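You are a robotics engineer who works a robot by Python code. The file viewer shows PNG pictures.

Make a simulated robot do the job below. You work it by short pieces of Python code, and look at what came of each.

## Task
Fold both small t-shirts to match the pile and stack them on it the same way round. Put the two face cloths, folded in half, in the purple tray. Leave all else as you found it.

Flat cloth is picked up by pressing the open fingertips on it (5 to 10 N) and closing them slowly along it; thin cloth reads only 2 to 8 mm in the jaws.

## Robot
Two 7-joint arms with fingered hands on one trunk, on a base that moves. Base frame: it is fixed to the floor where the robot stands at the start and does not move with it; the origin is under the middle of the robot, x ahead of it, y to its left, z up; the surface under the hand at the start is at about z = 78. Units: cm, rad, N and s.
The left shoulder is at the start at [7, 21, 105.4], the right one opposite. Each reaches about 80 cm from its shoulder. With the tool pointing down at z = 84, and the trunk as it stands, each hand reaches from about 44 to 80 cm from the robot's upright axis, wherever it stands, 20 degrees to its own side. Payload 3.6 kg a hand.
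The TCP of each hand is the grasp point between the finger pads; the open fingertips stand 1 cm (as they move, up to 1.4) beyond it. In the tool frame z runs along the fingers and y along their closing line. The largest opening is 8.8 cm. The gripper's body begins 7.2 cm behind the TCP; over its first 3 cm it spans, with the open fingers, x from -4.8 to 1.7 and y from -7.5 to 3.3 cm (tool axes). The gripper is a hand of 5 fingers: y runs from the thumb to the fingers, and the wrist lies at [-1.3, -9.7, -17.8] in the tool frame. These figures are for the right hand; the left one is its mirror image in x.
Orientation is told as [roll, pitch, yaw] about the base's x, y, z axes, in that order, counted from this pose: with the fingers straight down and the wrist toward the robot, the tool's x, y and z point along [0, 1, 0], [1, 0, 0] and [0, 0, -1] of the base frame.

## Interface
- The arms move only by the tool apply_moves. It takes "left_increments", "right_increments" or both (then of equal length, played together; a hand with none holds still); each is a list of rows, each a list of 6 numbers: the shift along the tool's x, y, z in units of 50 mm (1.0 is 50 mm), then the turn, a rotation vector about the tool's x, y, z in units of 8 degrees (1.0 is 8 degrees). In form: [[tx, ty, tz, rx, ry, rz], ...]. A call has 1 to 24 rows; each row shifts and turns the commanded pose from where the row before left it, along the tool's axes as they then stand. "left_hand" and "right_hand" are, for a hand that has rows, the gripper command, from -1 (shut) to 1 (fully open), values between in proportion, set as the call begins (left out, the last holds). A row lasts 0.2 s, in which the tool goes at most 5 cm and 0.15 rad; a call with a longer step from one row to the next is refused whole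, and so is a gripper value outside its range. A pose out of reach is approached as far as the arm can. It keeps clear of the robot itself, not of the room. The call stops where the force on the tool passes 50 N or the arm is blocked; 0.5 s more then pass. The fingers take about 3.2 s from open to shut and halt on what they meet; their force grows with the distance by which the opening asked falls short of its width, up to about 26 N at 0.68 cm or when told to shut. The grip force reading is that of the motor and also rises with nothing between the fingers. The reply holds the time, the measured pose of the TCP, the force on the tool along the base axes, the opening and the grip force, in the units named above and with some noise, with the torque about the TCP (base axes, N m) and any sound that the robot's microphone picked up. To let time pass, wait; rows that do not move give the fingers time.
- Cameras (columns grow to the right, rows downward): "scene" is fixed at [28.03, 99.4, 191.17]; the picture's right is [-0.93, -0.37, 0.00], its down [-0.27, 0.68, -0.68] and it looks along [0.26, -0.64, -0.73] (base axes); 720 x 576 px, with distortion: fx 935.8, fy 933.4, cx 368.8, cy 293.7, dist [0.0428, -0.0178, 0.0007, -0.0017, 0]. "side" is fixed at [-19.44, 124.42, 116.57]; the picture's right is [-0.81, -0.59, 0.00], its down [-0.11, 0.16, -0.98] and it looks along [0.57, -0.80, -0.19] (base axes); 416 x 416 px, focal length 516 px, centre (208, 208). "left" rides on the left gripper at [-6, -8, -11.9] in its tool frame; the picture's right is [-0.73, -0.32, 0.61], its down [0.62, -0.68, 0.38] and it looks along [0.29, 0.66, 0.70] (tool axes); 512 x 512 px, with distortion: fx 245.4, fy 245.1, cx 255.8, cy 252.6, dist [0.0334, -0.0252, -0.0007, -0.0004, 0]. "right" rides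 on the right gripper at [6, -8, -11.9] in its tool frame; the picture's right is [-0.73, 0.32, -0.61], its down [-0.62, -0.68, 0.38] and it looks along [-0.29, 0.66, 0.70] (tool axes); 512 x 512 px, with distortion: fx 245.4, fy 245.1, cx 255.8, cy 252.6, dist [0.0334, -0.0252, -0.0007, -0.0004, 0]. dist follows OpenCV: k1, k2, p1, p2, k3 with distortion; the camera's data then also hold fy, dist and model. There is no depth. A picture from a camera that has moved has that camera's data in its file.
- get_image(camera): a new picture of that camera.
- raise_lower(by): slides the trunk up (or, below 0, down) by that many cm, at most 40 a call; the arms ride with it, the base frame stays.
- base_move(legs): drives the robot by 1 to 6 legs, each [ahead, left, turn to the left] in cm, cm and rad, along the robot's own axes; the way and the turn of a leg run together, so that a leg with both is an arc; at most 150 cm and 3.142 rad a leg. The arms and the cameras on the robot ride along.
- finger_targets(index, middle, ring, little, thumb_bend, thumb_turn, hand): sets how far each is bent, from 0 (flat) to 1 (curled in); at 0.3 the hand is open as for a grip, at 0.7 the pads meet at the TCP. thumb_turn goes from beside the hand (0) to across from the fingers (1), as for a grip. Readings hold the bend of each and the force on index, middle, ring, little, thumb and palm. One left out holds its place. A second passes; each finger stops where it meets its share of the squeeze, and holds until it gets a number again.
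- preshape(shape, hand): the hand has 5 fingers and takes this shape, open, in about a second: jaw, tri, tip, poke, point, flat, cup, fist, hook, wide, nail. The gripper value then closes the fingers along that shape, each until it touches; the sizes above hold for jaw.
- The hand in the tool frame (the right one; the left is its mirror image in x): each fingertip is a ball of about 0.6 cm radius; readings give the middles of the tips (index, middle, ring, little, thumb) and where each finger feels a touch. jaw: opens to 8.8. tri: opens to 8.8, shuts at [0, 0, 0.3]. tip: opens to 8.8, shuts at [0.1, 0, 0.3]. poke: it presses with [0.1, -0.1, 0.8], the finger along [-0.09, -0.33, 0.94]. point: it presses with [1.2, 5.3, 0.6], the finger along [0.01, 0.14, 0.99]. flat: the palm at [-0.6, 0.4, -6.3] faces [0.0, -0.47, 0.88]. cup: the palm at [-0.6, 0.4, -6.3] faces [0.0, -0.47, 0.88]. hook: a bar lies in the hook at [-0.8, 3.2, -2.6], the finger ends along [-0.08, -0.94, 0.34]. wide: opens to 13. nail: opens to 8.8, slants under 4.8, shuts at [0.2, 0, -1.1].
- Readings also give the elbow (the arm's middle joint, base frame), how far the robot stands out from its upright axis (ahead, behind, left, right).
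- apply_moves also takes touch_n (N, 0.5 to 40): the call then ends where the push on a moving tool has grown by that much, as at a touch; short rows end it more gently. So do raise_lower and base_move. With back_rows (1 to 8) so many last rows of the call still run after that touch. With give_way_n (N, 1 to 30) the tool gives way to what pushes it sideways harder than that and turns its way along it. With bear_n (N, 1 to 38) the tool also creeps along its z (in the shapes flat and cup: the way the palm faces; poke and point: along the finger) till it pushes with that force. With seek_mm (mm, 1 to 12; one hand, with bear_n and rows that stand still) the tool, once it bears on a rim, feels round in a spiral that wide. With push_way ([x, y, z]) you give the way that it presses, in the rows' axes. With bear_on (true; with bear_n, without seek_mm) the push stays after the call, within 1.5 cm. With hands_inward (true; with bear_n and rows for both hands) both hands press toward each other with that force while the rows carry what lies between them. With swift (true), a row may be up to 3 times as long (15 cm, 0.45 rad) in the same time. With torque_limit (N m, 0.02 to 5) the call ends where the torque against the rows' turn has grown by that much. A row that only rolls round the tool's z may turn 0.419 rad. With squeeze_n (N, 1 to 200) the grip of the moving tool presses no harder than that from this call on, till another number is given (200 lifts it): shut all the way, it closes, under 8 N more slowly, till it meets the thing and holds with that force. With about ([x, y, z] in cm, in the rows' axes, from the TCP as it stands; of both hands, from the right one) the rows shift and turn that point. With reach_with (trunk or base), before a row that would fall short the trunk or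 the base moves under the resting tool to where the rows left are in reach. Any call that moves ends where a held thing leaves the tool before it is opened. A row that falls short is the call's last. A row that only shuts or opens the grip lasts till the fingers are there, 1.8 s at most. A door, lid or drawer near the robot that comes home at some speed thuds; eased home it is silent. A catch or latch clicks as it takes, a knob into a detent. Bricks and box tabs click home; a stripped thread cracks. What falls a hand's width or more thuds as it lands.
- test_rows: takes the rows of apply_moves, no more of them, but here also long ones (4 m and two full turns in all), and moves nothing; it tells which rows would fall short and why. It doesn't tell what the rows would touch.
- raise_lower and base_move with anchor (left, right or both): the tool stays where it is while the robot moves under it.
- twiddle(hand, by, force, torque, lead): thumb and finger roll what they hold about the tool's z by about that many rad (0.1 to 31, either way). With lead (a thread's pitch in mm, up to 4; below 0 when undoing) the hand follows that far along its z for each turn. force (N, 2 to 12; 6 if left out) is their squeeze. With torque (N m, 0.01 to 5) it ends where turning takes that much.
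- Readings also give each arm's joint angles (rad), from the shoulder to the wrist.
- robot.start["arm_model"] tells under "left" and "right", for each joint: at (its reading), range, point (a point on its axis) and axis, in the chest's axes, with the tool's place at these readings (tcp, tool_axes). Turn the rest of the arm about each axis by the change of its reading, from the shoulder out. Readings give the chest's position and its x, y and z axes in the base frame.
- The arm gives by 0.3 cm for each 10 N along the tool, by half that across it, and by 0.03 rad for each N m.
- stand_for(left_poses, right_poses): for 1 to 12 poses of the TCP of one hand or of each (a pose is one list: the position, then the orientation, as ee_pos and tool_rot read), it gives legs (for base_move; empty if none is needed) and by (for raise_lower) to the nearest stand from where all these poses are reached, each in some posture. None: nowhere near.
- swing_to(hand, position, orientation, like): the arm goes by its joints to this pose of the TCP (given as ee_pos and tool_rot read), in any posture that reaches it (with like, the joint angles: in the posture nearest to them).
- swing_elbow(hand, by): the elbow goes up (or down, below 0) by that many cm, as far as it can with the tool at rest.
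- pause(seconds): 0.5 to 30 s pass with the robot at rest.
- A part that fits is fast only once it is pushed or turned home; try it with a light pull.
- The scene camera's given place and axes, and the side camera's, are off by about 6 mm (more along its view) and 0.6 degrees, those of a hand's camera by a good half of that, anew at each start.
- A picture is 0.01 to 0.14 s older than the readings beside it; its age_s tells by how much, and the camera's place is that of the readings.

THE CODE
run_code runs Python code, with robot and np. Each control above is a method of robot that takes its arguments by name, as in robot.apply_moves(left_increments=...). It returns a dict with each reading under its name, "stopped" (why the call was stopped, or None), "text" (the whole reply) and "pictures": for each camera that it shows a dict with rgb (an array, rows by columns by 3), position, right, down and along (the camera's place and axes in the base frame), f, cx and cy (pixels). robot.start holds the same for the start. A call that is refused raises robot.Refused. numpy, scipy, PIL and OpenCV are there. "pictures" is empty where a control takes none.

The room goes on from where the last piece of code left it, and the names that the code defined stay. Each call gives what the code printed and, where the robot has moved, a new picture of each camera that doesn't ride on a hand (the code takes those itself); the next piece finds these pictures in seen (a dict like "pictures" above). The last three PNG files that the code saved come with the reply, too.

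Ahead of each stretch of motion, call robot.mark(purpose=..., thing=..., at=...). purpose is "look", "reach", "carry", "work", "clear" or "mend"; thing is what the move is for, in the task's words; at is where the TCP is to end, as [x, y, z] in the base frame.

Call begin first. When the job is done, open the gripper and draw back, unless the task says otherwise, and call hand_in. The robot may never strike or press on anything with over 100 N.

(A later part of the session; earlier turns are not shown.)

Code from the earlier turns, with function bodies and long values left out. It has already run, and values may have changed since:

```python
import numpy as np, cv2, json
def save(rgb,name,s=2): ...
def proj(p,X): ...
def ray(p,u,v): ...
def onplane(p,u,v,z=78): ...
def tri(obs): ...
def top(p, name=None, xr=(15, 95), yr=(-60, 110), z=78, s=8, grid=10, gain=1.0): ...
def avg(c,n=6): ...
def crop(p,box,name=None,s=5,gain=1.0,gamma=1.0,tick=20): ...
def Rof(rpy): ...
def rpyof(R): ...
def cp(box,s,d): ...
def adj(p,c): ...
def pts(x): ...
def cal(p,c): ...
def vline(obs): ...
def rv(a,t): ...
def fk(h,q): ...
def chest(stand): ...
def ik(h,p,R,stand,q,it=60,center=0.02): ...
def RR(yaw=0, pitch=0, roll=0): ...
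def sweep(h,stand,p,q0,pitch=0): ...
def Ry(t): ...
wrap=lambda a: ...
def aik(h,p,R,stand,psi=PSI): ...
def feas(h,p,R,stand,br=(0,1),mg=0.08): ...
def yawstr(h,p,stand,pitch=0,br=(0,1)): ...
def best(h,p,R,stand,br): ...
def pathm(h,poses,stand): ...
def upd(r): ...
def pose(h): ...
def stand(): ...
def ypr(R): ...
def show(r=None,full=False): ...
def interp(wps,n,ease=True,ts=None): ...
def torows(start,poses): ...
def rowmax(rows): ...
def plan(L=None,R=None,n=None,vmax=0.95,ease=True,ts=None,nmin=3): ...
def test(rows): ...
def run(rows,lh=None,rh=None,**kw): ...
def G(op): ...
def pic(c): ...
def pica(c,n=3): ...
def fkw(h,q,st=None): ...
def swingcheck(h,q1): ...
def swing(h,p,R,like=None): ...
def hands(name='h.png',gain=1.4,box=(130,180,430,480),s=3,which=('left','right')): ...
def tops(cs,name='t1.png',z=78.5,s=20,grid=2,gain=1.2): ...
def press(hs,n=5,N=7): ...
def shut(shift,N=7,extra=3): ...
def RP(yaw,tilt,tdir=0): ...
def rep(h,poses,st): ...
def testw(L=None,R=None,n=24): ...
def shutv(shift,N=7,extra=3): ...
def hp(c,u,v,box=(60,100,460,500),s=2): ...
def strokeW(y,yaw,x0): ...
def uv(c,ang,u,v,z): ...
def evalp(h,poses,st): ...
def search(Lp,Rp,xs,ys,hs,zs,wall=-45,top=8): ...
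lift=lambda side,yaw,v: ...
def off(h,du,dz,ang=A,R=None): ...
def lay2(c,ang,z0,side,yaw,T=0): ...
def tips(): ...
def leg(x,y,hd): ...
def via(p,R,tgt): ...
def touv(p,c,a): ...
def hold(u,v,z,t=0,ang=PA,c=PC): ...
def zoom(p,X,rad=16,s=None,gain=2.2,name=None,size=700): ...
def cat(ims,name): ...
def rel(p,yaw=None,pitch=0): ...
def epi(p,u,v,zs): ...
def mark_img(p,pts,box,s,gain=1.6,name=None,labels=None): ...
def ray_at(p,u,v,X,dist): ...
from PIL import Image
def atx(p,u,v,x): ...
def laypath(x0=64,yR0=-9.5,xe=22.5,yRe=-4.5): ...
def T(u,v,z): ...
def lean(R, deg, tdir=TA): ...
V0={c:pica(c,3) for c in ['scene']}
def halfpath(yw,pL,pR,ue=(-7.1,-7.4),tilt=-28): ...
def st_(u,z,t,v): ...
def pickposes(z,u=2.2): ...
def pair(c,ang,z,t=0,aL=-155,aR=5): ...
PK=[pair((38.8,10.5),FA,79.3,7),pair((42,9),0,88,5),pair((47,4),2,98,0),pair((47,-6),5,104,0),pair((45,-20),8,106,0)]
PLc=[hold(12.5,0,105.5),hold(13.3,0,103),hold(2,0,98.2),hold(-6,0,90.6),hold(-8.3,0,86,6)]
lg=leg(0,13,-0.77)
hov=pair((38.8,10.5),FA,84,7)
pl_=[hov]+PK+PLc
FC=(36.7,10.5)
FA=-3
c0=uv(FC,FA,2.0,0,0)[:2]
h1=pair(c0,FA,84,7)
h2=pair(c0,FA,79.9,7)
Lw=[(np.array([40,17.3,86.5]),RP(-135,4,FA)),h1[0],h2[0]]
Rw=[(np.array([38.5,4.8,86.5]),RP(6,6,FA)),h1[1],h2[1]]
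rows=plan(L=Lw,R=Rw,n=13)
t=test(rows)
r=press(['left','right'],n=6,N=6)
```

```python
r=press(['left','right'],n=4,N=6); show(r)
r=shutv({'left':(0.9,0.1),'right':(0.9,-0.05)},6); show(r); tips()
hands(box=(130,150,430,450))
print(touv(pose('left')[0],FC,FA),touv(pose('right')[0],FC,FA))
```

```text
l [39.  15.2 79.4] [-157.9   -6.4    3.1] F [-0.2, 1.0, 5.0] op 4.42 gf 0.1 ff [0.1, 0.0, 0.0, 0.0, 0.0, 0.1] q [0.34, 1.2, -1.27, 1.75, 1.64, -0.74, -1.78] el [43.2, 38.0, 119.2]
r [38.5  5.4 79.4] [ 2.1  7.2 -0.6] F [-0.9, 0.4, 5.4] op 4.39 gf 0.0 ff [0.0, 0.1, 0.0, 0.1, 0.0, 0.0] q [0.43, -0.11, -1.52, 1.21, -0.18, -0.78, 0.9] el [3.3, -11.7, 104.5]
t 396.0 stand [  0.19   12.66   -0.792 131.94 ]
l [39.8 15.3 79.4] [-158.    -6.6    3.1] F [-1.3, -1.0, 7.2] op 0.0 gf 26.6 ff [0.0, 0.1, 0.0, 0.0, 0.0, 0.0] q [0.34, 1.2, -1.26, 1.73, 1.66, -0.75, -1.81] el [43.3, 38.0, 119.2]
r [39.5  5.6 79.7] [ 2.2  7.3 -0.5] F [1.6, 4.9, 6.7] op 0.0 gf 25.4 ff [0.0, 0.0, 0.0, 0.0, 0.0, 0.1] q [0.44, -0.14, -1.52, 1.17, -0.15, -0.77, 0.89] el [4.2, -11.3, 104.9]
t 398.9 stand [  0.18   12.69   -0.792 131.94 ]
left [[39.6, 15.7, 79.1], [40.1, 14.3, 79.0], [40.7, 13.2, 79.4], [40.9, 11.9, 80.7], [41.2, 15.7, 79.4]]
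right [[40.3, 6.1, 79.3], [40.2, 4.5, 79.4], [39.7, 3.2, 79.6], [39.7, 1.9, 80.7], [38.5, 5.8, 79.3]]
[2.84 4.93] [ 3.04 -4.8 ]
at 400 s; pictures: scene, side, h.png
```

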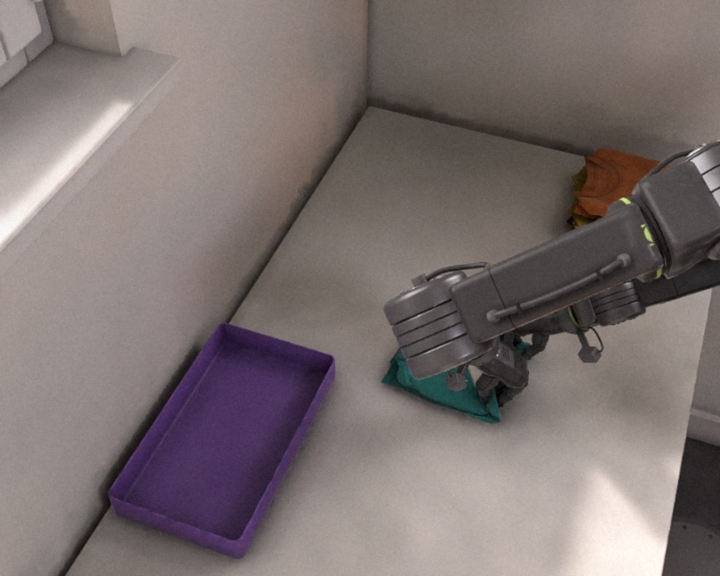

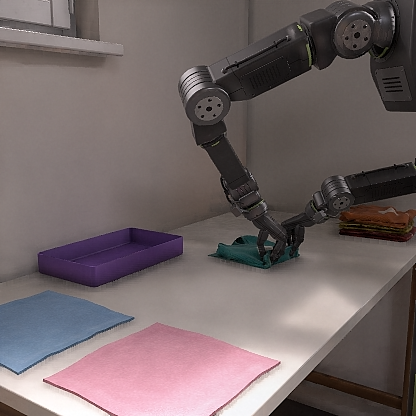

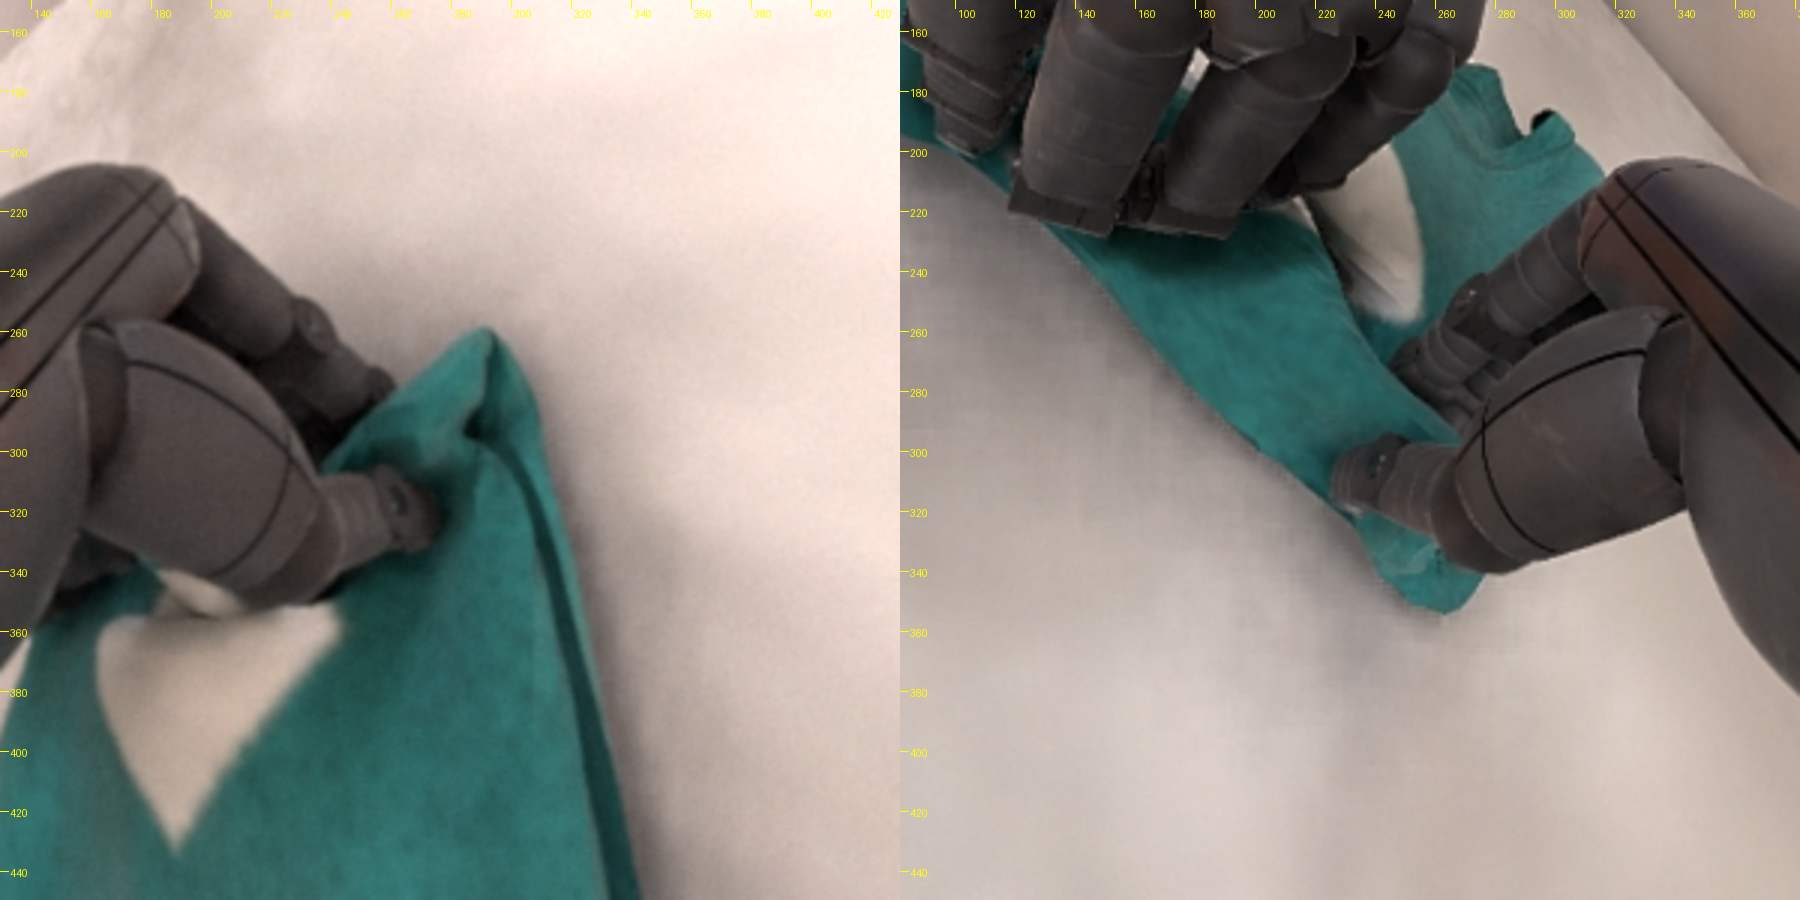

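```python
robot.mark(purpose='carry',thing='folded teal t-shirt onto the pile',at=[21.3,-35.8,86])
PK2=[pair((40.3,10.4),FA,82.5,7),pair((43,9.3),-1,89,5),pair((47.5,4),2,98,0),pair((47,-6),5,104.5,0),pair((45.5,-15),8,106.5,0)]
rows=plan(L=[x[0] for x in PK2],R=[x[1] for x in PK2],n=17); t=test(rows); assert 'short' not in t
r=run(rows); show(r)
V={c:pica(c,3) for c in ['side','scene','left','right']}
crop(V['side'],(230,90,416,260),'c.png',s=7,gain=1.9)
crop(V['scene'],(440,90,720,300),'b.png',s=5,gain=1.8)
Image.fromarray(np.clip(np.hstack([V['left']['rgb'],V['right']['rgb']]).astype(float)*1.5,0,255).astype(np.uint8)).resize((1800,900),Image.LANCZOS).save('a.png')
```

```text
17 rows: every row is in reach
left fingertips at the last pose, as now bent (base frame): [[44.7, -9.6, 105.9], [45.6, -10.9, 105.8], [46.4, -12.0, 106.1], [47.0, -13.0, 107.2], [46.4, -9.2, 106.0]]
right fingertips at the last pose, as now bent (base frame): [[46.8, -19.4, 105.7], [46.8, -20.7, 105.9], [46.5, -22.4, 106.2], [47.0, -23.6, 107.2], [45.1, -20.0, 105.9]]
l [ 45.2 -10.  106.3] [-147.1    0.3   -0.3] F [-0.3, -2.3, -0.2] op 0.0 gf 26.3 ff [0.0, 0.1, 0.1, 0.0, 0.1, 0.1] q [1.2, 0.88, -1.29, 1.66, 1.92, -1.26, -1.12] el [49.9, 23.4, 124.8]
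r [ 46.2 -20.1 106.2] [13.  -0.3  0.3] F [1.0, 4.2, -0.9] op 0.0 gf 26.0 ff [0.1, 0.0, 0.0, 0.1, 0.0, 0.0] q [1.27, 0.2, -1.39, 1.36, 1.18, -0.99, 0.13] el [8.4, -30.4, 123.4]
t 403.7 stand [  0.45   12.37   -0.792 131.85 ]
at 405 s; pictures: scene, side, c.png, b.png, a.png
```

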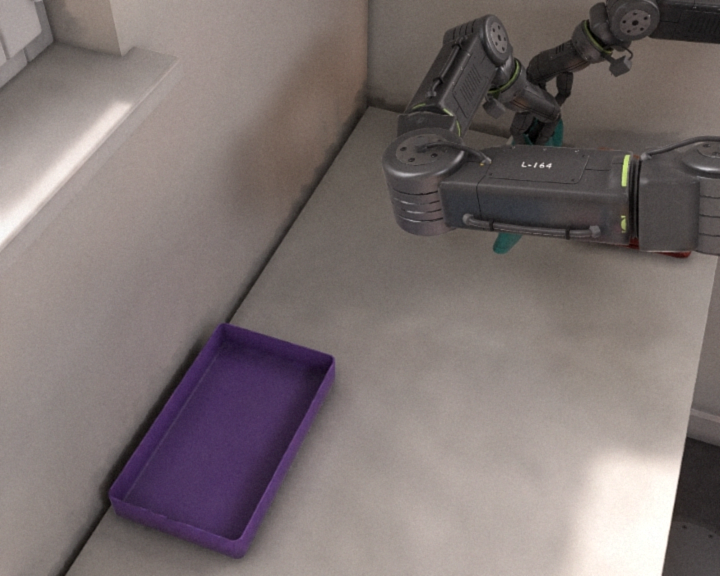

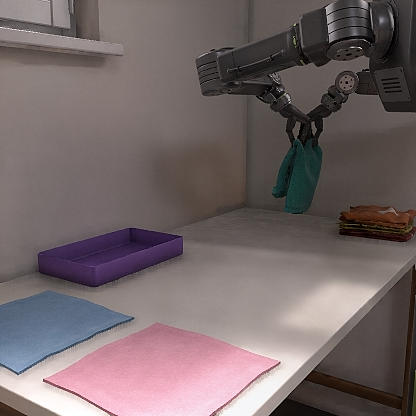

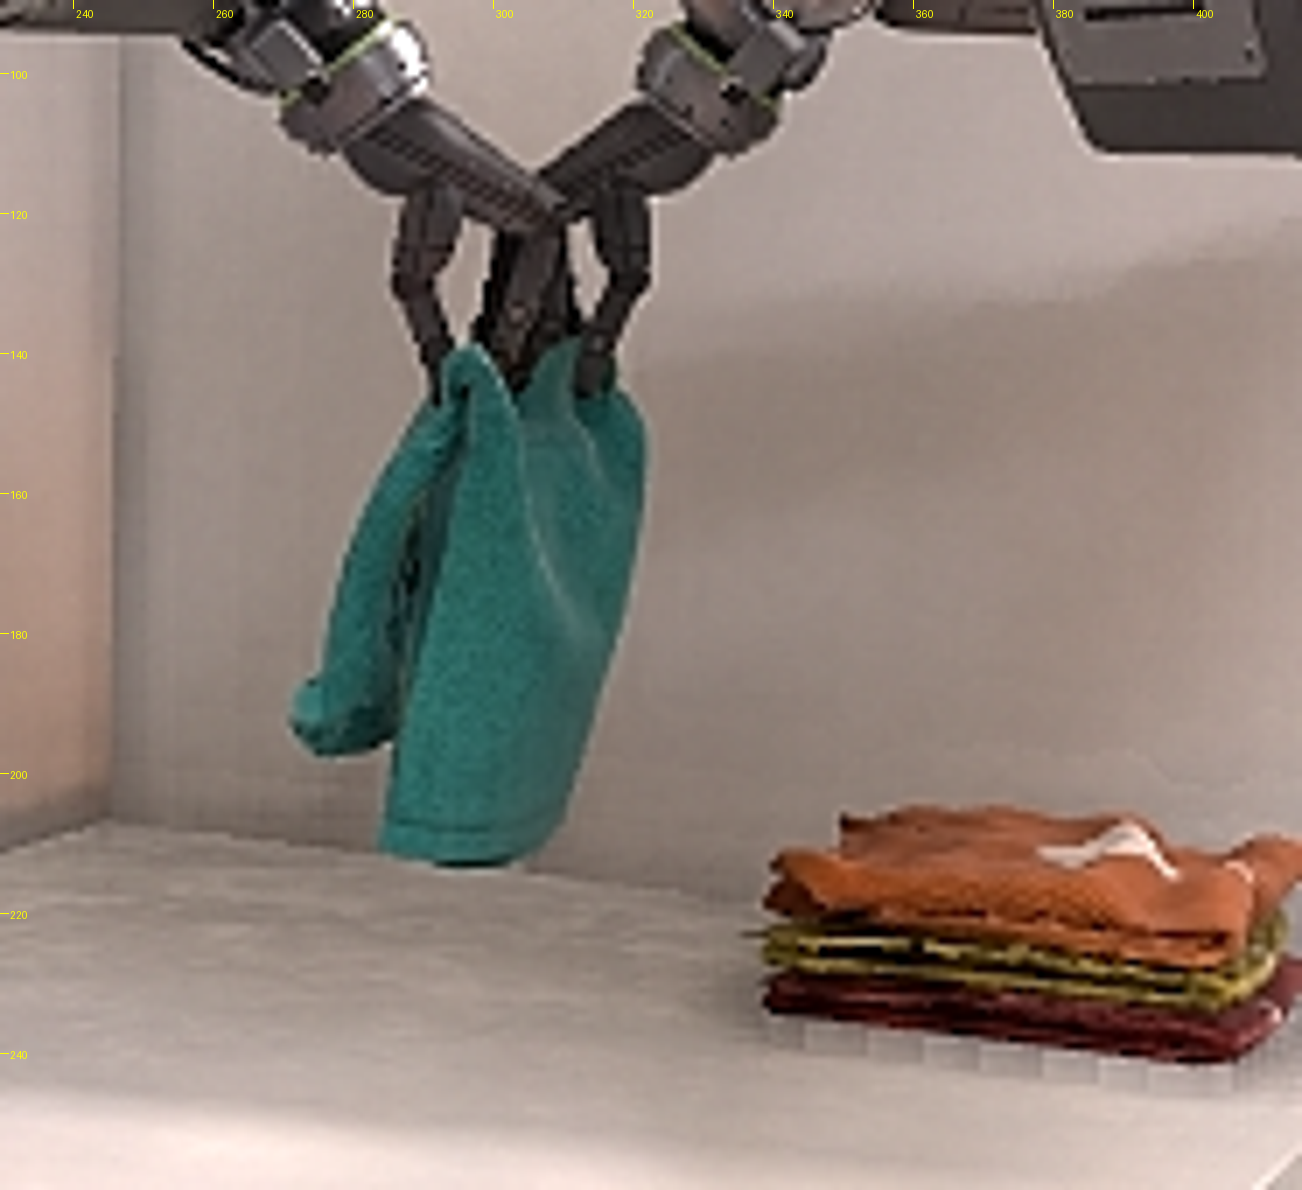

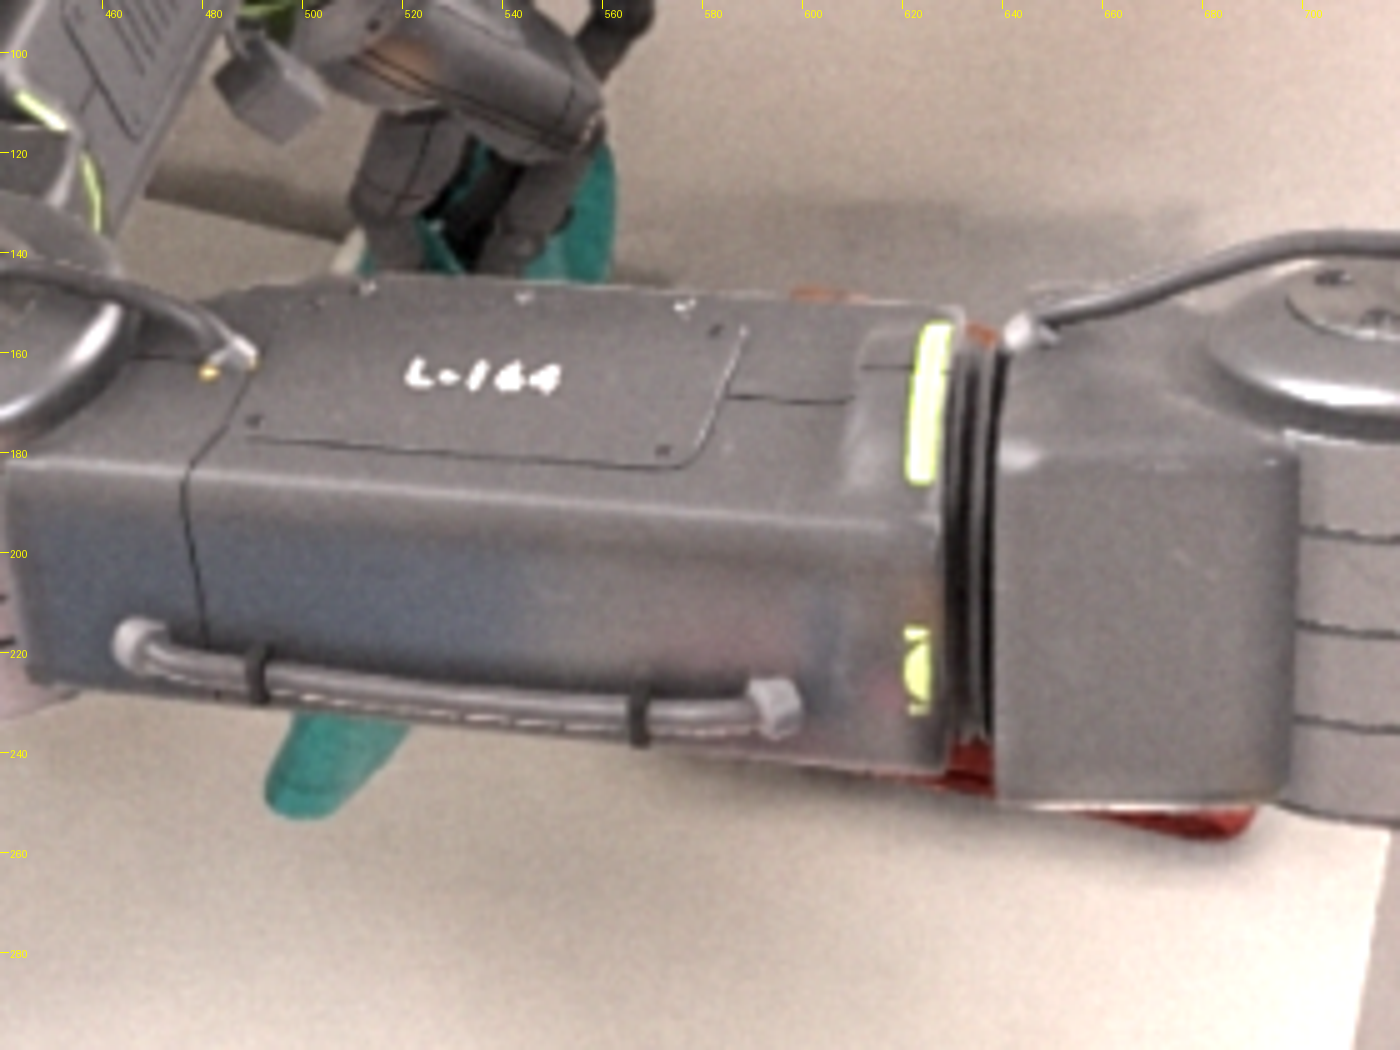

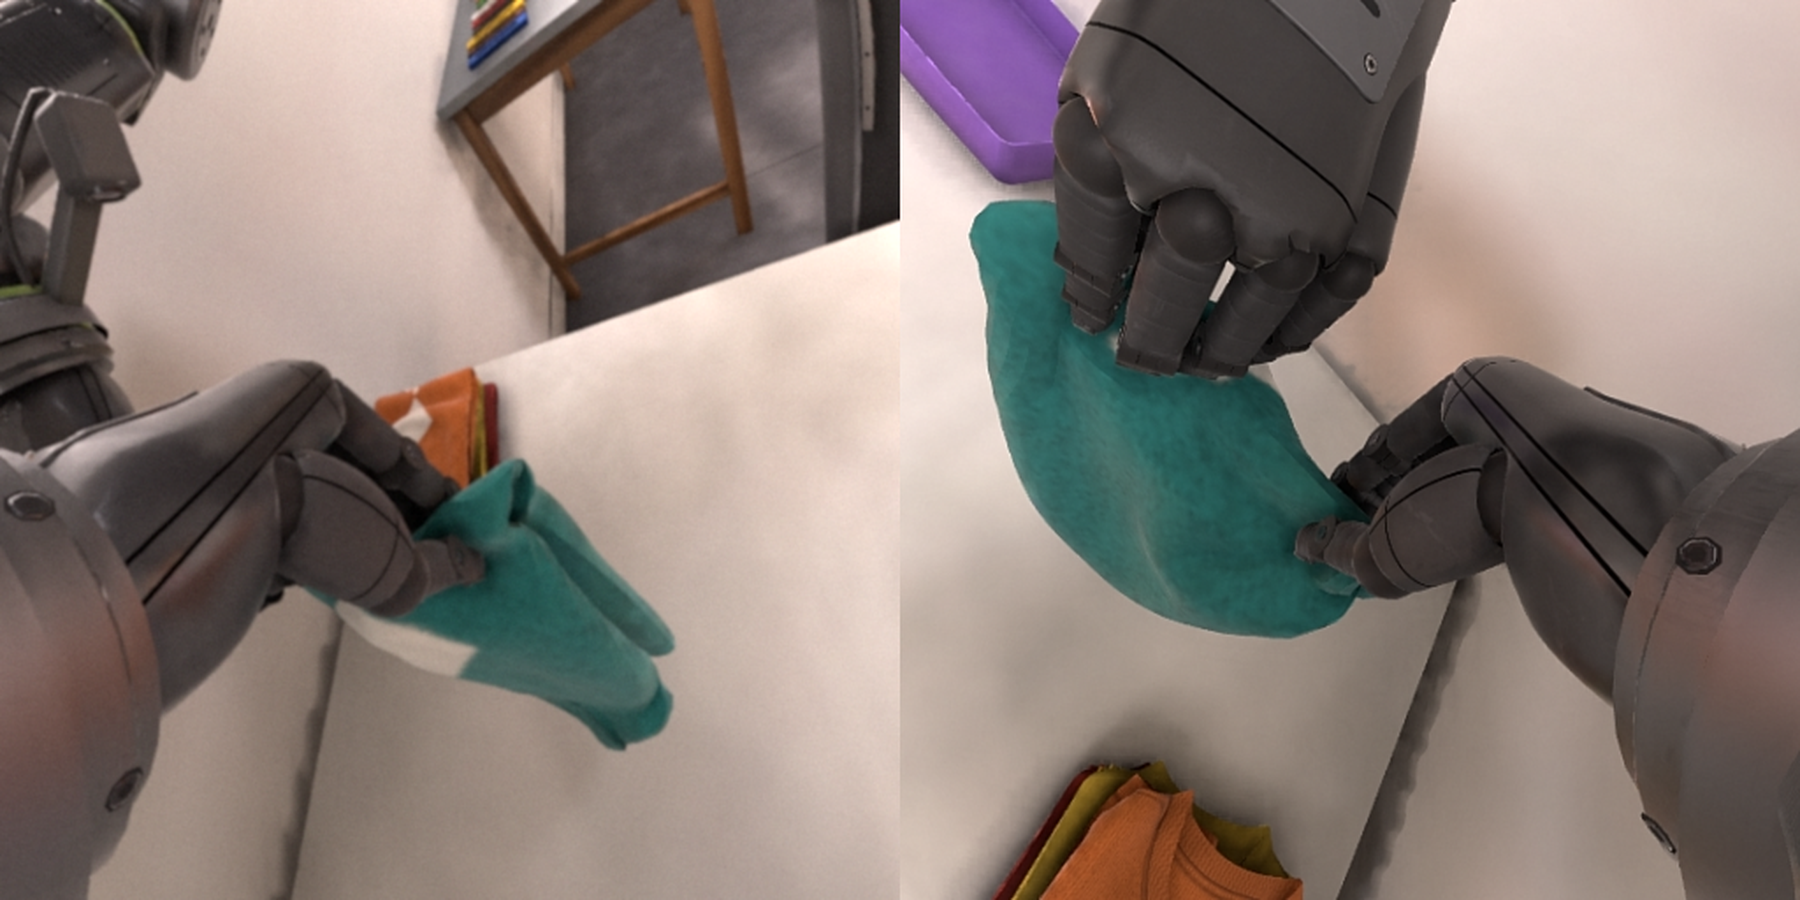

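```python
k=512/900
print('hem L',tri([(V['side'],285,212),(V['scene'],499,251),(V['left'],668*k,650*k)]))
print('collar L',tri([(V['side'],276,197),(V['left'],662*k,725*k)]))
print('hem mid',atx(V['side'],298,213,44),atx(V['side'],310,208,46))
for x in [(625,748),(672,700)]: print(x,tri([(V['side'],271,191),(V['left'],x[0]*k,x[1]*k)]))
print(touv(pose('left')[0],(45.5,-15),8),touv(pose('right')[0],(45.5,-15),8))
top(V0['scene'],'a.png',xr=(14,46),yr=(-50,-20),z=84,s=30,grid=2,gain=1.6)
```

```text
hem L (array([47.55567295, -7.90558681, 86.93621754]), [0.2730700786506293, 0.5340630912739499, 0.317078245773293])
collar L (array([51.14987158, -7.72882099, 91.14309475]), [0.33009767901209874, 0.3300976790120924])
hem mid [44.         -8.52023363 87.08802826] [ 46.         -20.99316726  86.35413033]
(625, 748) (array([52.80226949, -8.82627772, 92.62570486]), [0.23032019951526828, 0.23032019951526855])
(672, 700) (array([50.76960657, -6.17361742, 93.19132005]), [0.7422433820719587, 0.7422433820719337])
[0.36 4.97] [ 0.02 -5.15]
at 405 s; pictures: a.png
```

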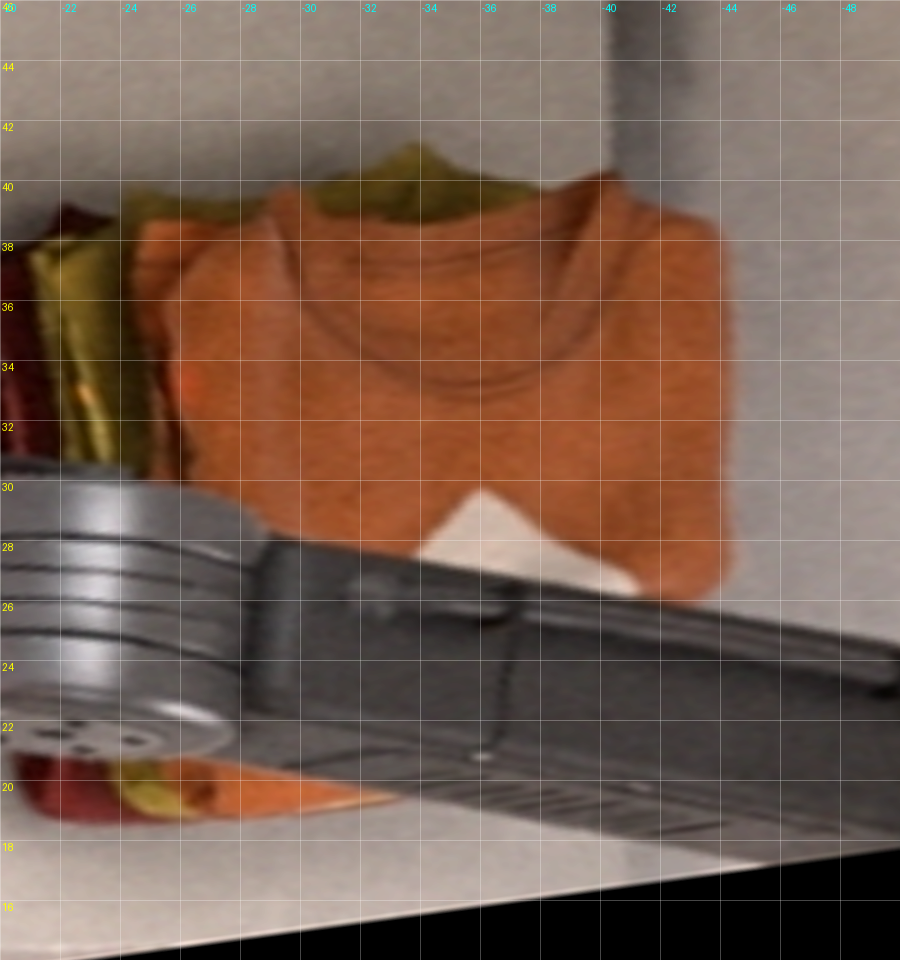

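```python
dL=np.array([0.15,5.05]); dR=np.array([-0.15,-5.05])
W=[pair((43.5,-24),8,107,0),hold(11.7,0.4,106.3)]
rows=plan(L=[x[0] for x in W],R=[x[1] for x in W],n=8); t=test(rows); assert 'short' not in t
r=run(rows); show(r)
V={c:pica(c,3) for c in ['side','scene','left','right']}
crop(V['side'],(280,110,416,250),'c.png',s=8,gain=1.9)
crop(V['scene'],(480,60,720,280),'b.png',s=5,gain=1.8)
Image.fromarray(np.clip(np.hstack([V['left']['rgb'],V['right']['rgb']]).astype(float)*1.6,0,255).astype(np.uint8)).resize((1800,900),Image.LANCZOS).save('a.png')
```

```text
8 rows: every row is in reach
left fingertips at the last pose, as now bent (base frame): [[40.1, -27.2, 105.9], [40.9, -28.5, 105.8], [41.8, -29.6, 106.1], [42.4, -30.7, 107.2], [41.7, -26.9, 106.0]]
right fingertips at the last pose, as now bent (base frame): [[42.1, -37.0, 105.9], [42.0, -38.3, 106.2], [41.6, -39.9, 106.5], [42.3, -41.2, 107.4], [40.3, -37.4, 106.1]]
l [ 40.4 -27.8 106.3] [-1.468e+02  1.000e-01  0.000e+00] F [0.1, -2.3, -0.3] op 0.0 gf 25.9 ff [0.1, 0.0, 0.0, 0.1, 0.0, 0.0] q [1.33, 0.29, -1.37, 1.06, 1.88, -1.25, -1.13] el [45.0, 5.8, 125.2]
r [ 41.4 -37.8 106.3] [13.1 -0.2 -0.2] F [0.9, 2.8, -0.3] op 0.0 gf 25.5 ff [0.0, 0.0, 0.0, 0.0, 0.0, 0.1] q [1.26, 0.39, -1.23, 1.08, 1.47, -1.03, -0.45] el [3.6, -33.6, 123.9]
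t 406.9 stand [  0.4    12.21   -0.792 131.86 ]
at 408 s; pictures: scene, side, c.png, b.png, a.png
```

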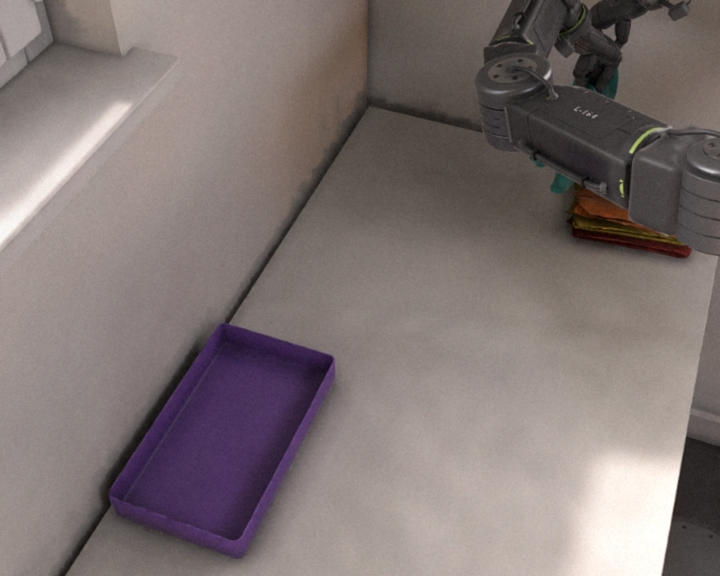

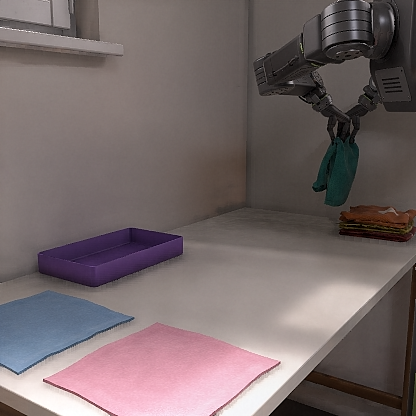

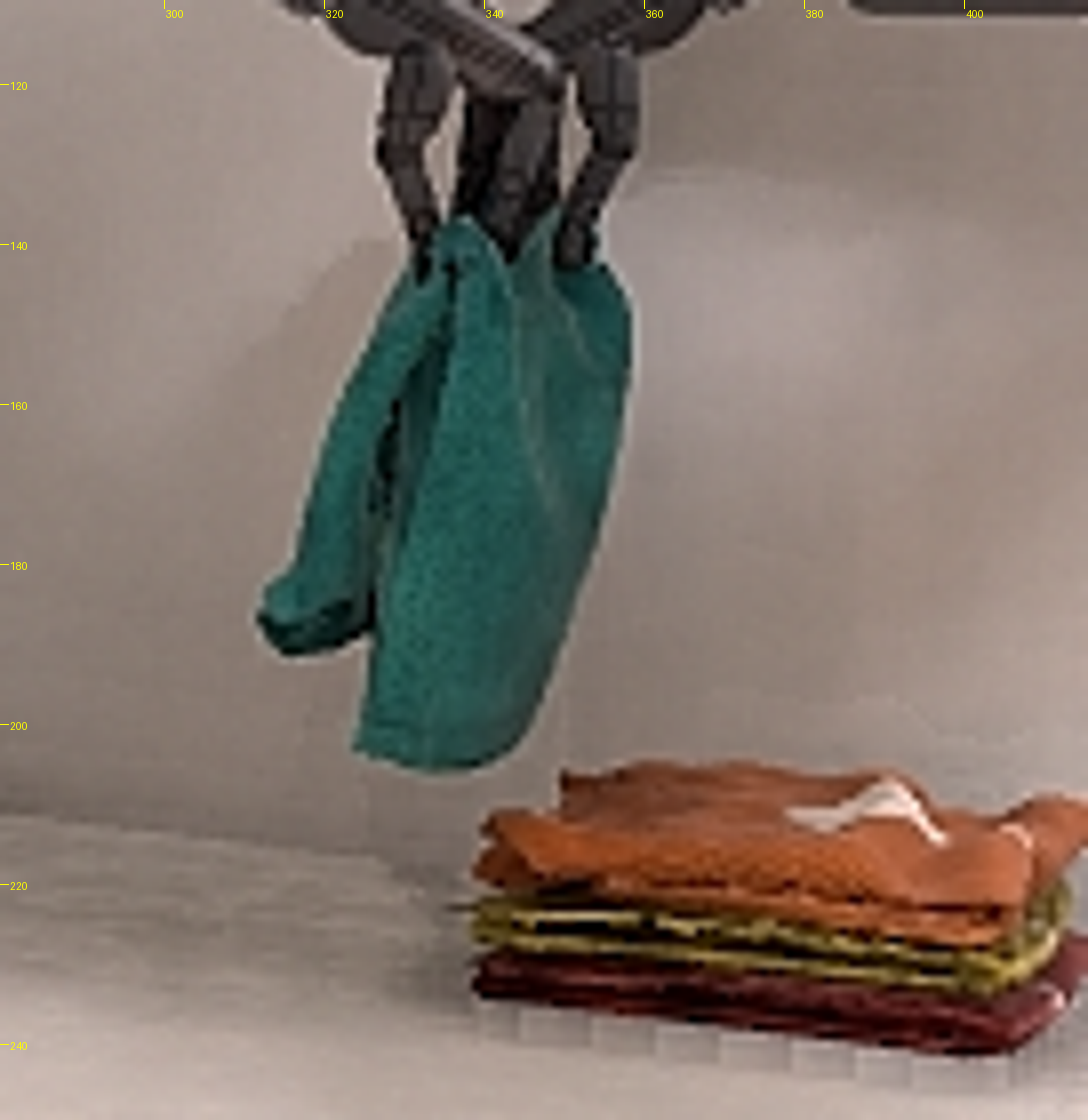

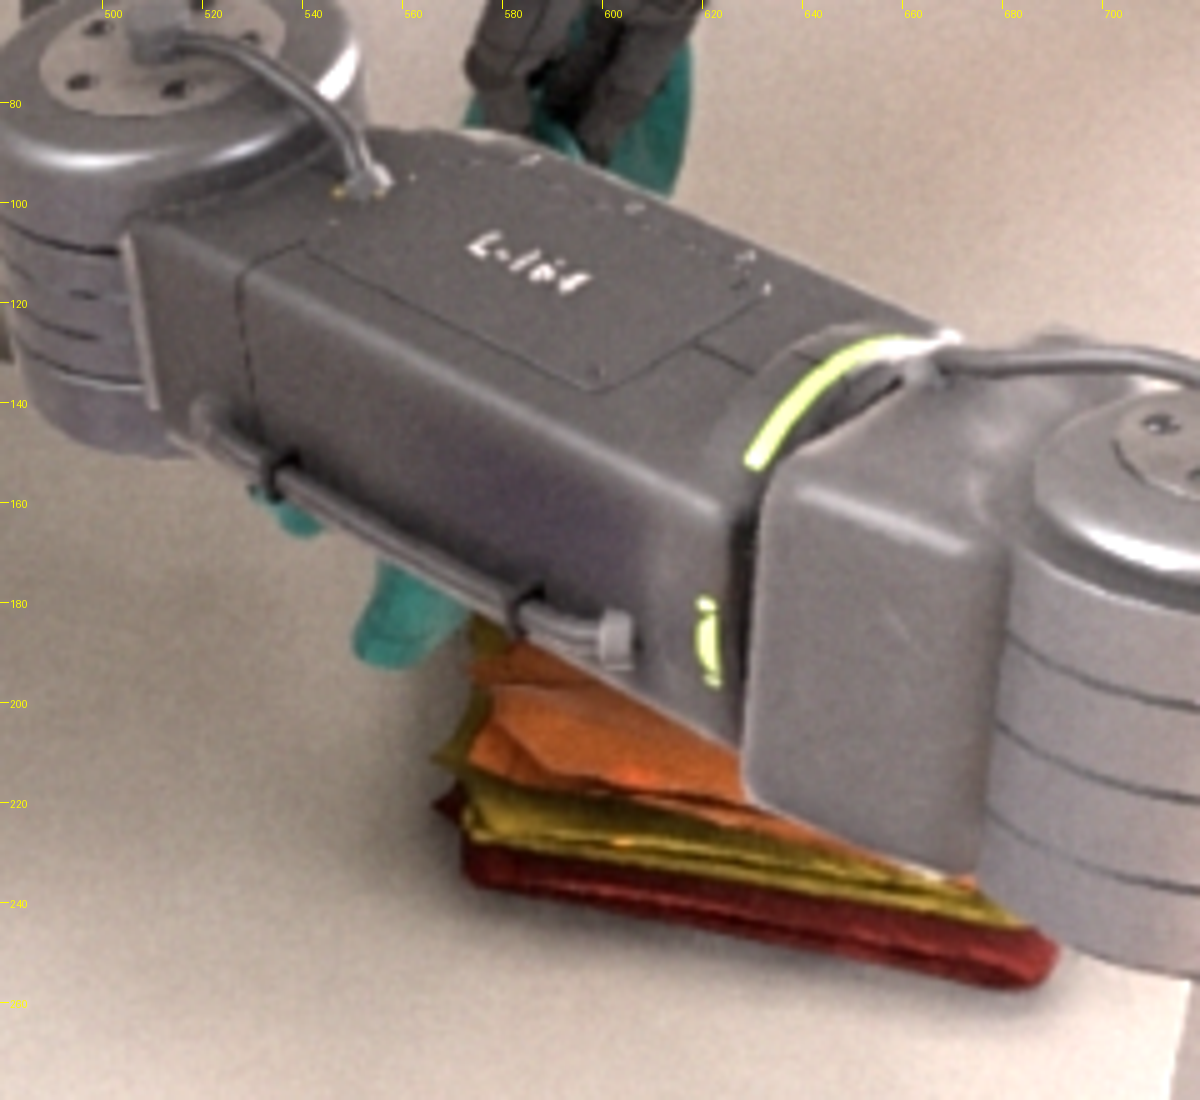

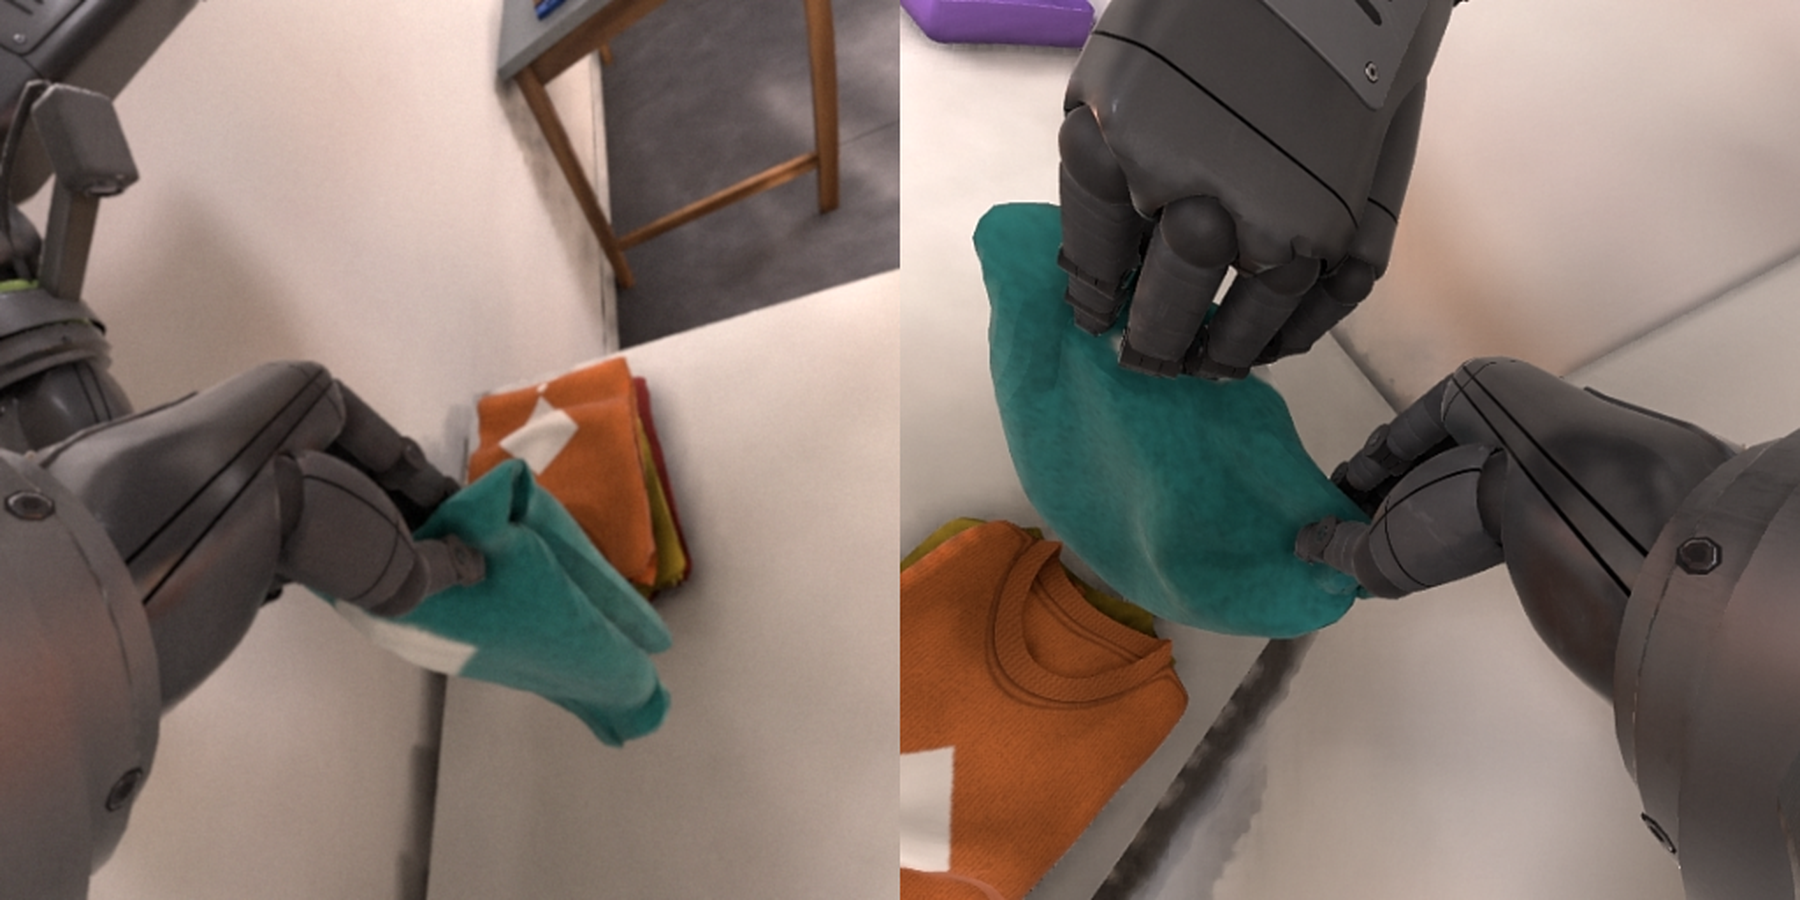

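```python
W=[hold(10.6,0.5,104.5),hold(8.8,0.5,102.3),hold(5.5,0.4,100.2),hold(1.5,0.3,97.6)]
rows=plan(L=[x[0] for x in W],R=[x[1] for x in W],n=10); t=test(rows); assert 'short' not in t
r=run(rows); show(r)
V={c:pica(c,3) for c in ['side','scene','left','right']}
crop(V['side'],(300,130,416,250),'c.png',s=9,gain=1.9)
Image.fromarray(np.clip(np.hstack([V['left']['rgb'],V['right']['rgb']]).astype(float)*1.6,0,255).astype(np.uint8)).resize((1800,900),Image.LANCZOS).save('a.png')
```

```text
10 rows: every row is in reach
left fingertips at the last pose, as now bent (base frame): [[30.1, -28.7, 97.1], [30.9, -29.9, 97.1], [31.8, -31.0, 97.4], [32.3, -32.1, 98.5], [31.7, -28.3, 97.3]]
right fingertips at the last pose, as now bent (base frame): [[32.2, -38.4, 97.1], [32.0, -39.7, 97.4], [31.7, -41.3, 97.7], [32.4, -42.6, 98.6], [30.4, -38.8, 97.3]]
l [ 30.4 -29.2  97.6] [-1.469e+02 -4.000e-01  1.000e-01] F [0.1, -1.8, 0.5] op 0.0 gf 25.7 ff [0.0, 0.0, 0.0, 0.0, 0.0, 0.0] q [1.2, 0.18, -1.5, 1.15, 1.76, -1.0, -0.98] el [42.0, 3.9, 120.9]
r [ 31.5 -39.2  97.6] [12.8  0.2 -0.1] F [1.4, 2.6, -0.6] op 0.0 gf 26.2 ff [0.0, 0.1, 0.1, 0.1, 0.0, 0.1] q [1.04, 0.68, -1.25, 1.36, 1.47, -0.87, -0.49] el [-6.1, -35.2, 119.8]
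t 410.0 stand [  0.29   12.2    -0.792 131.89 ]
at 410 s; pictures: scene, side, c.png, a.png
```

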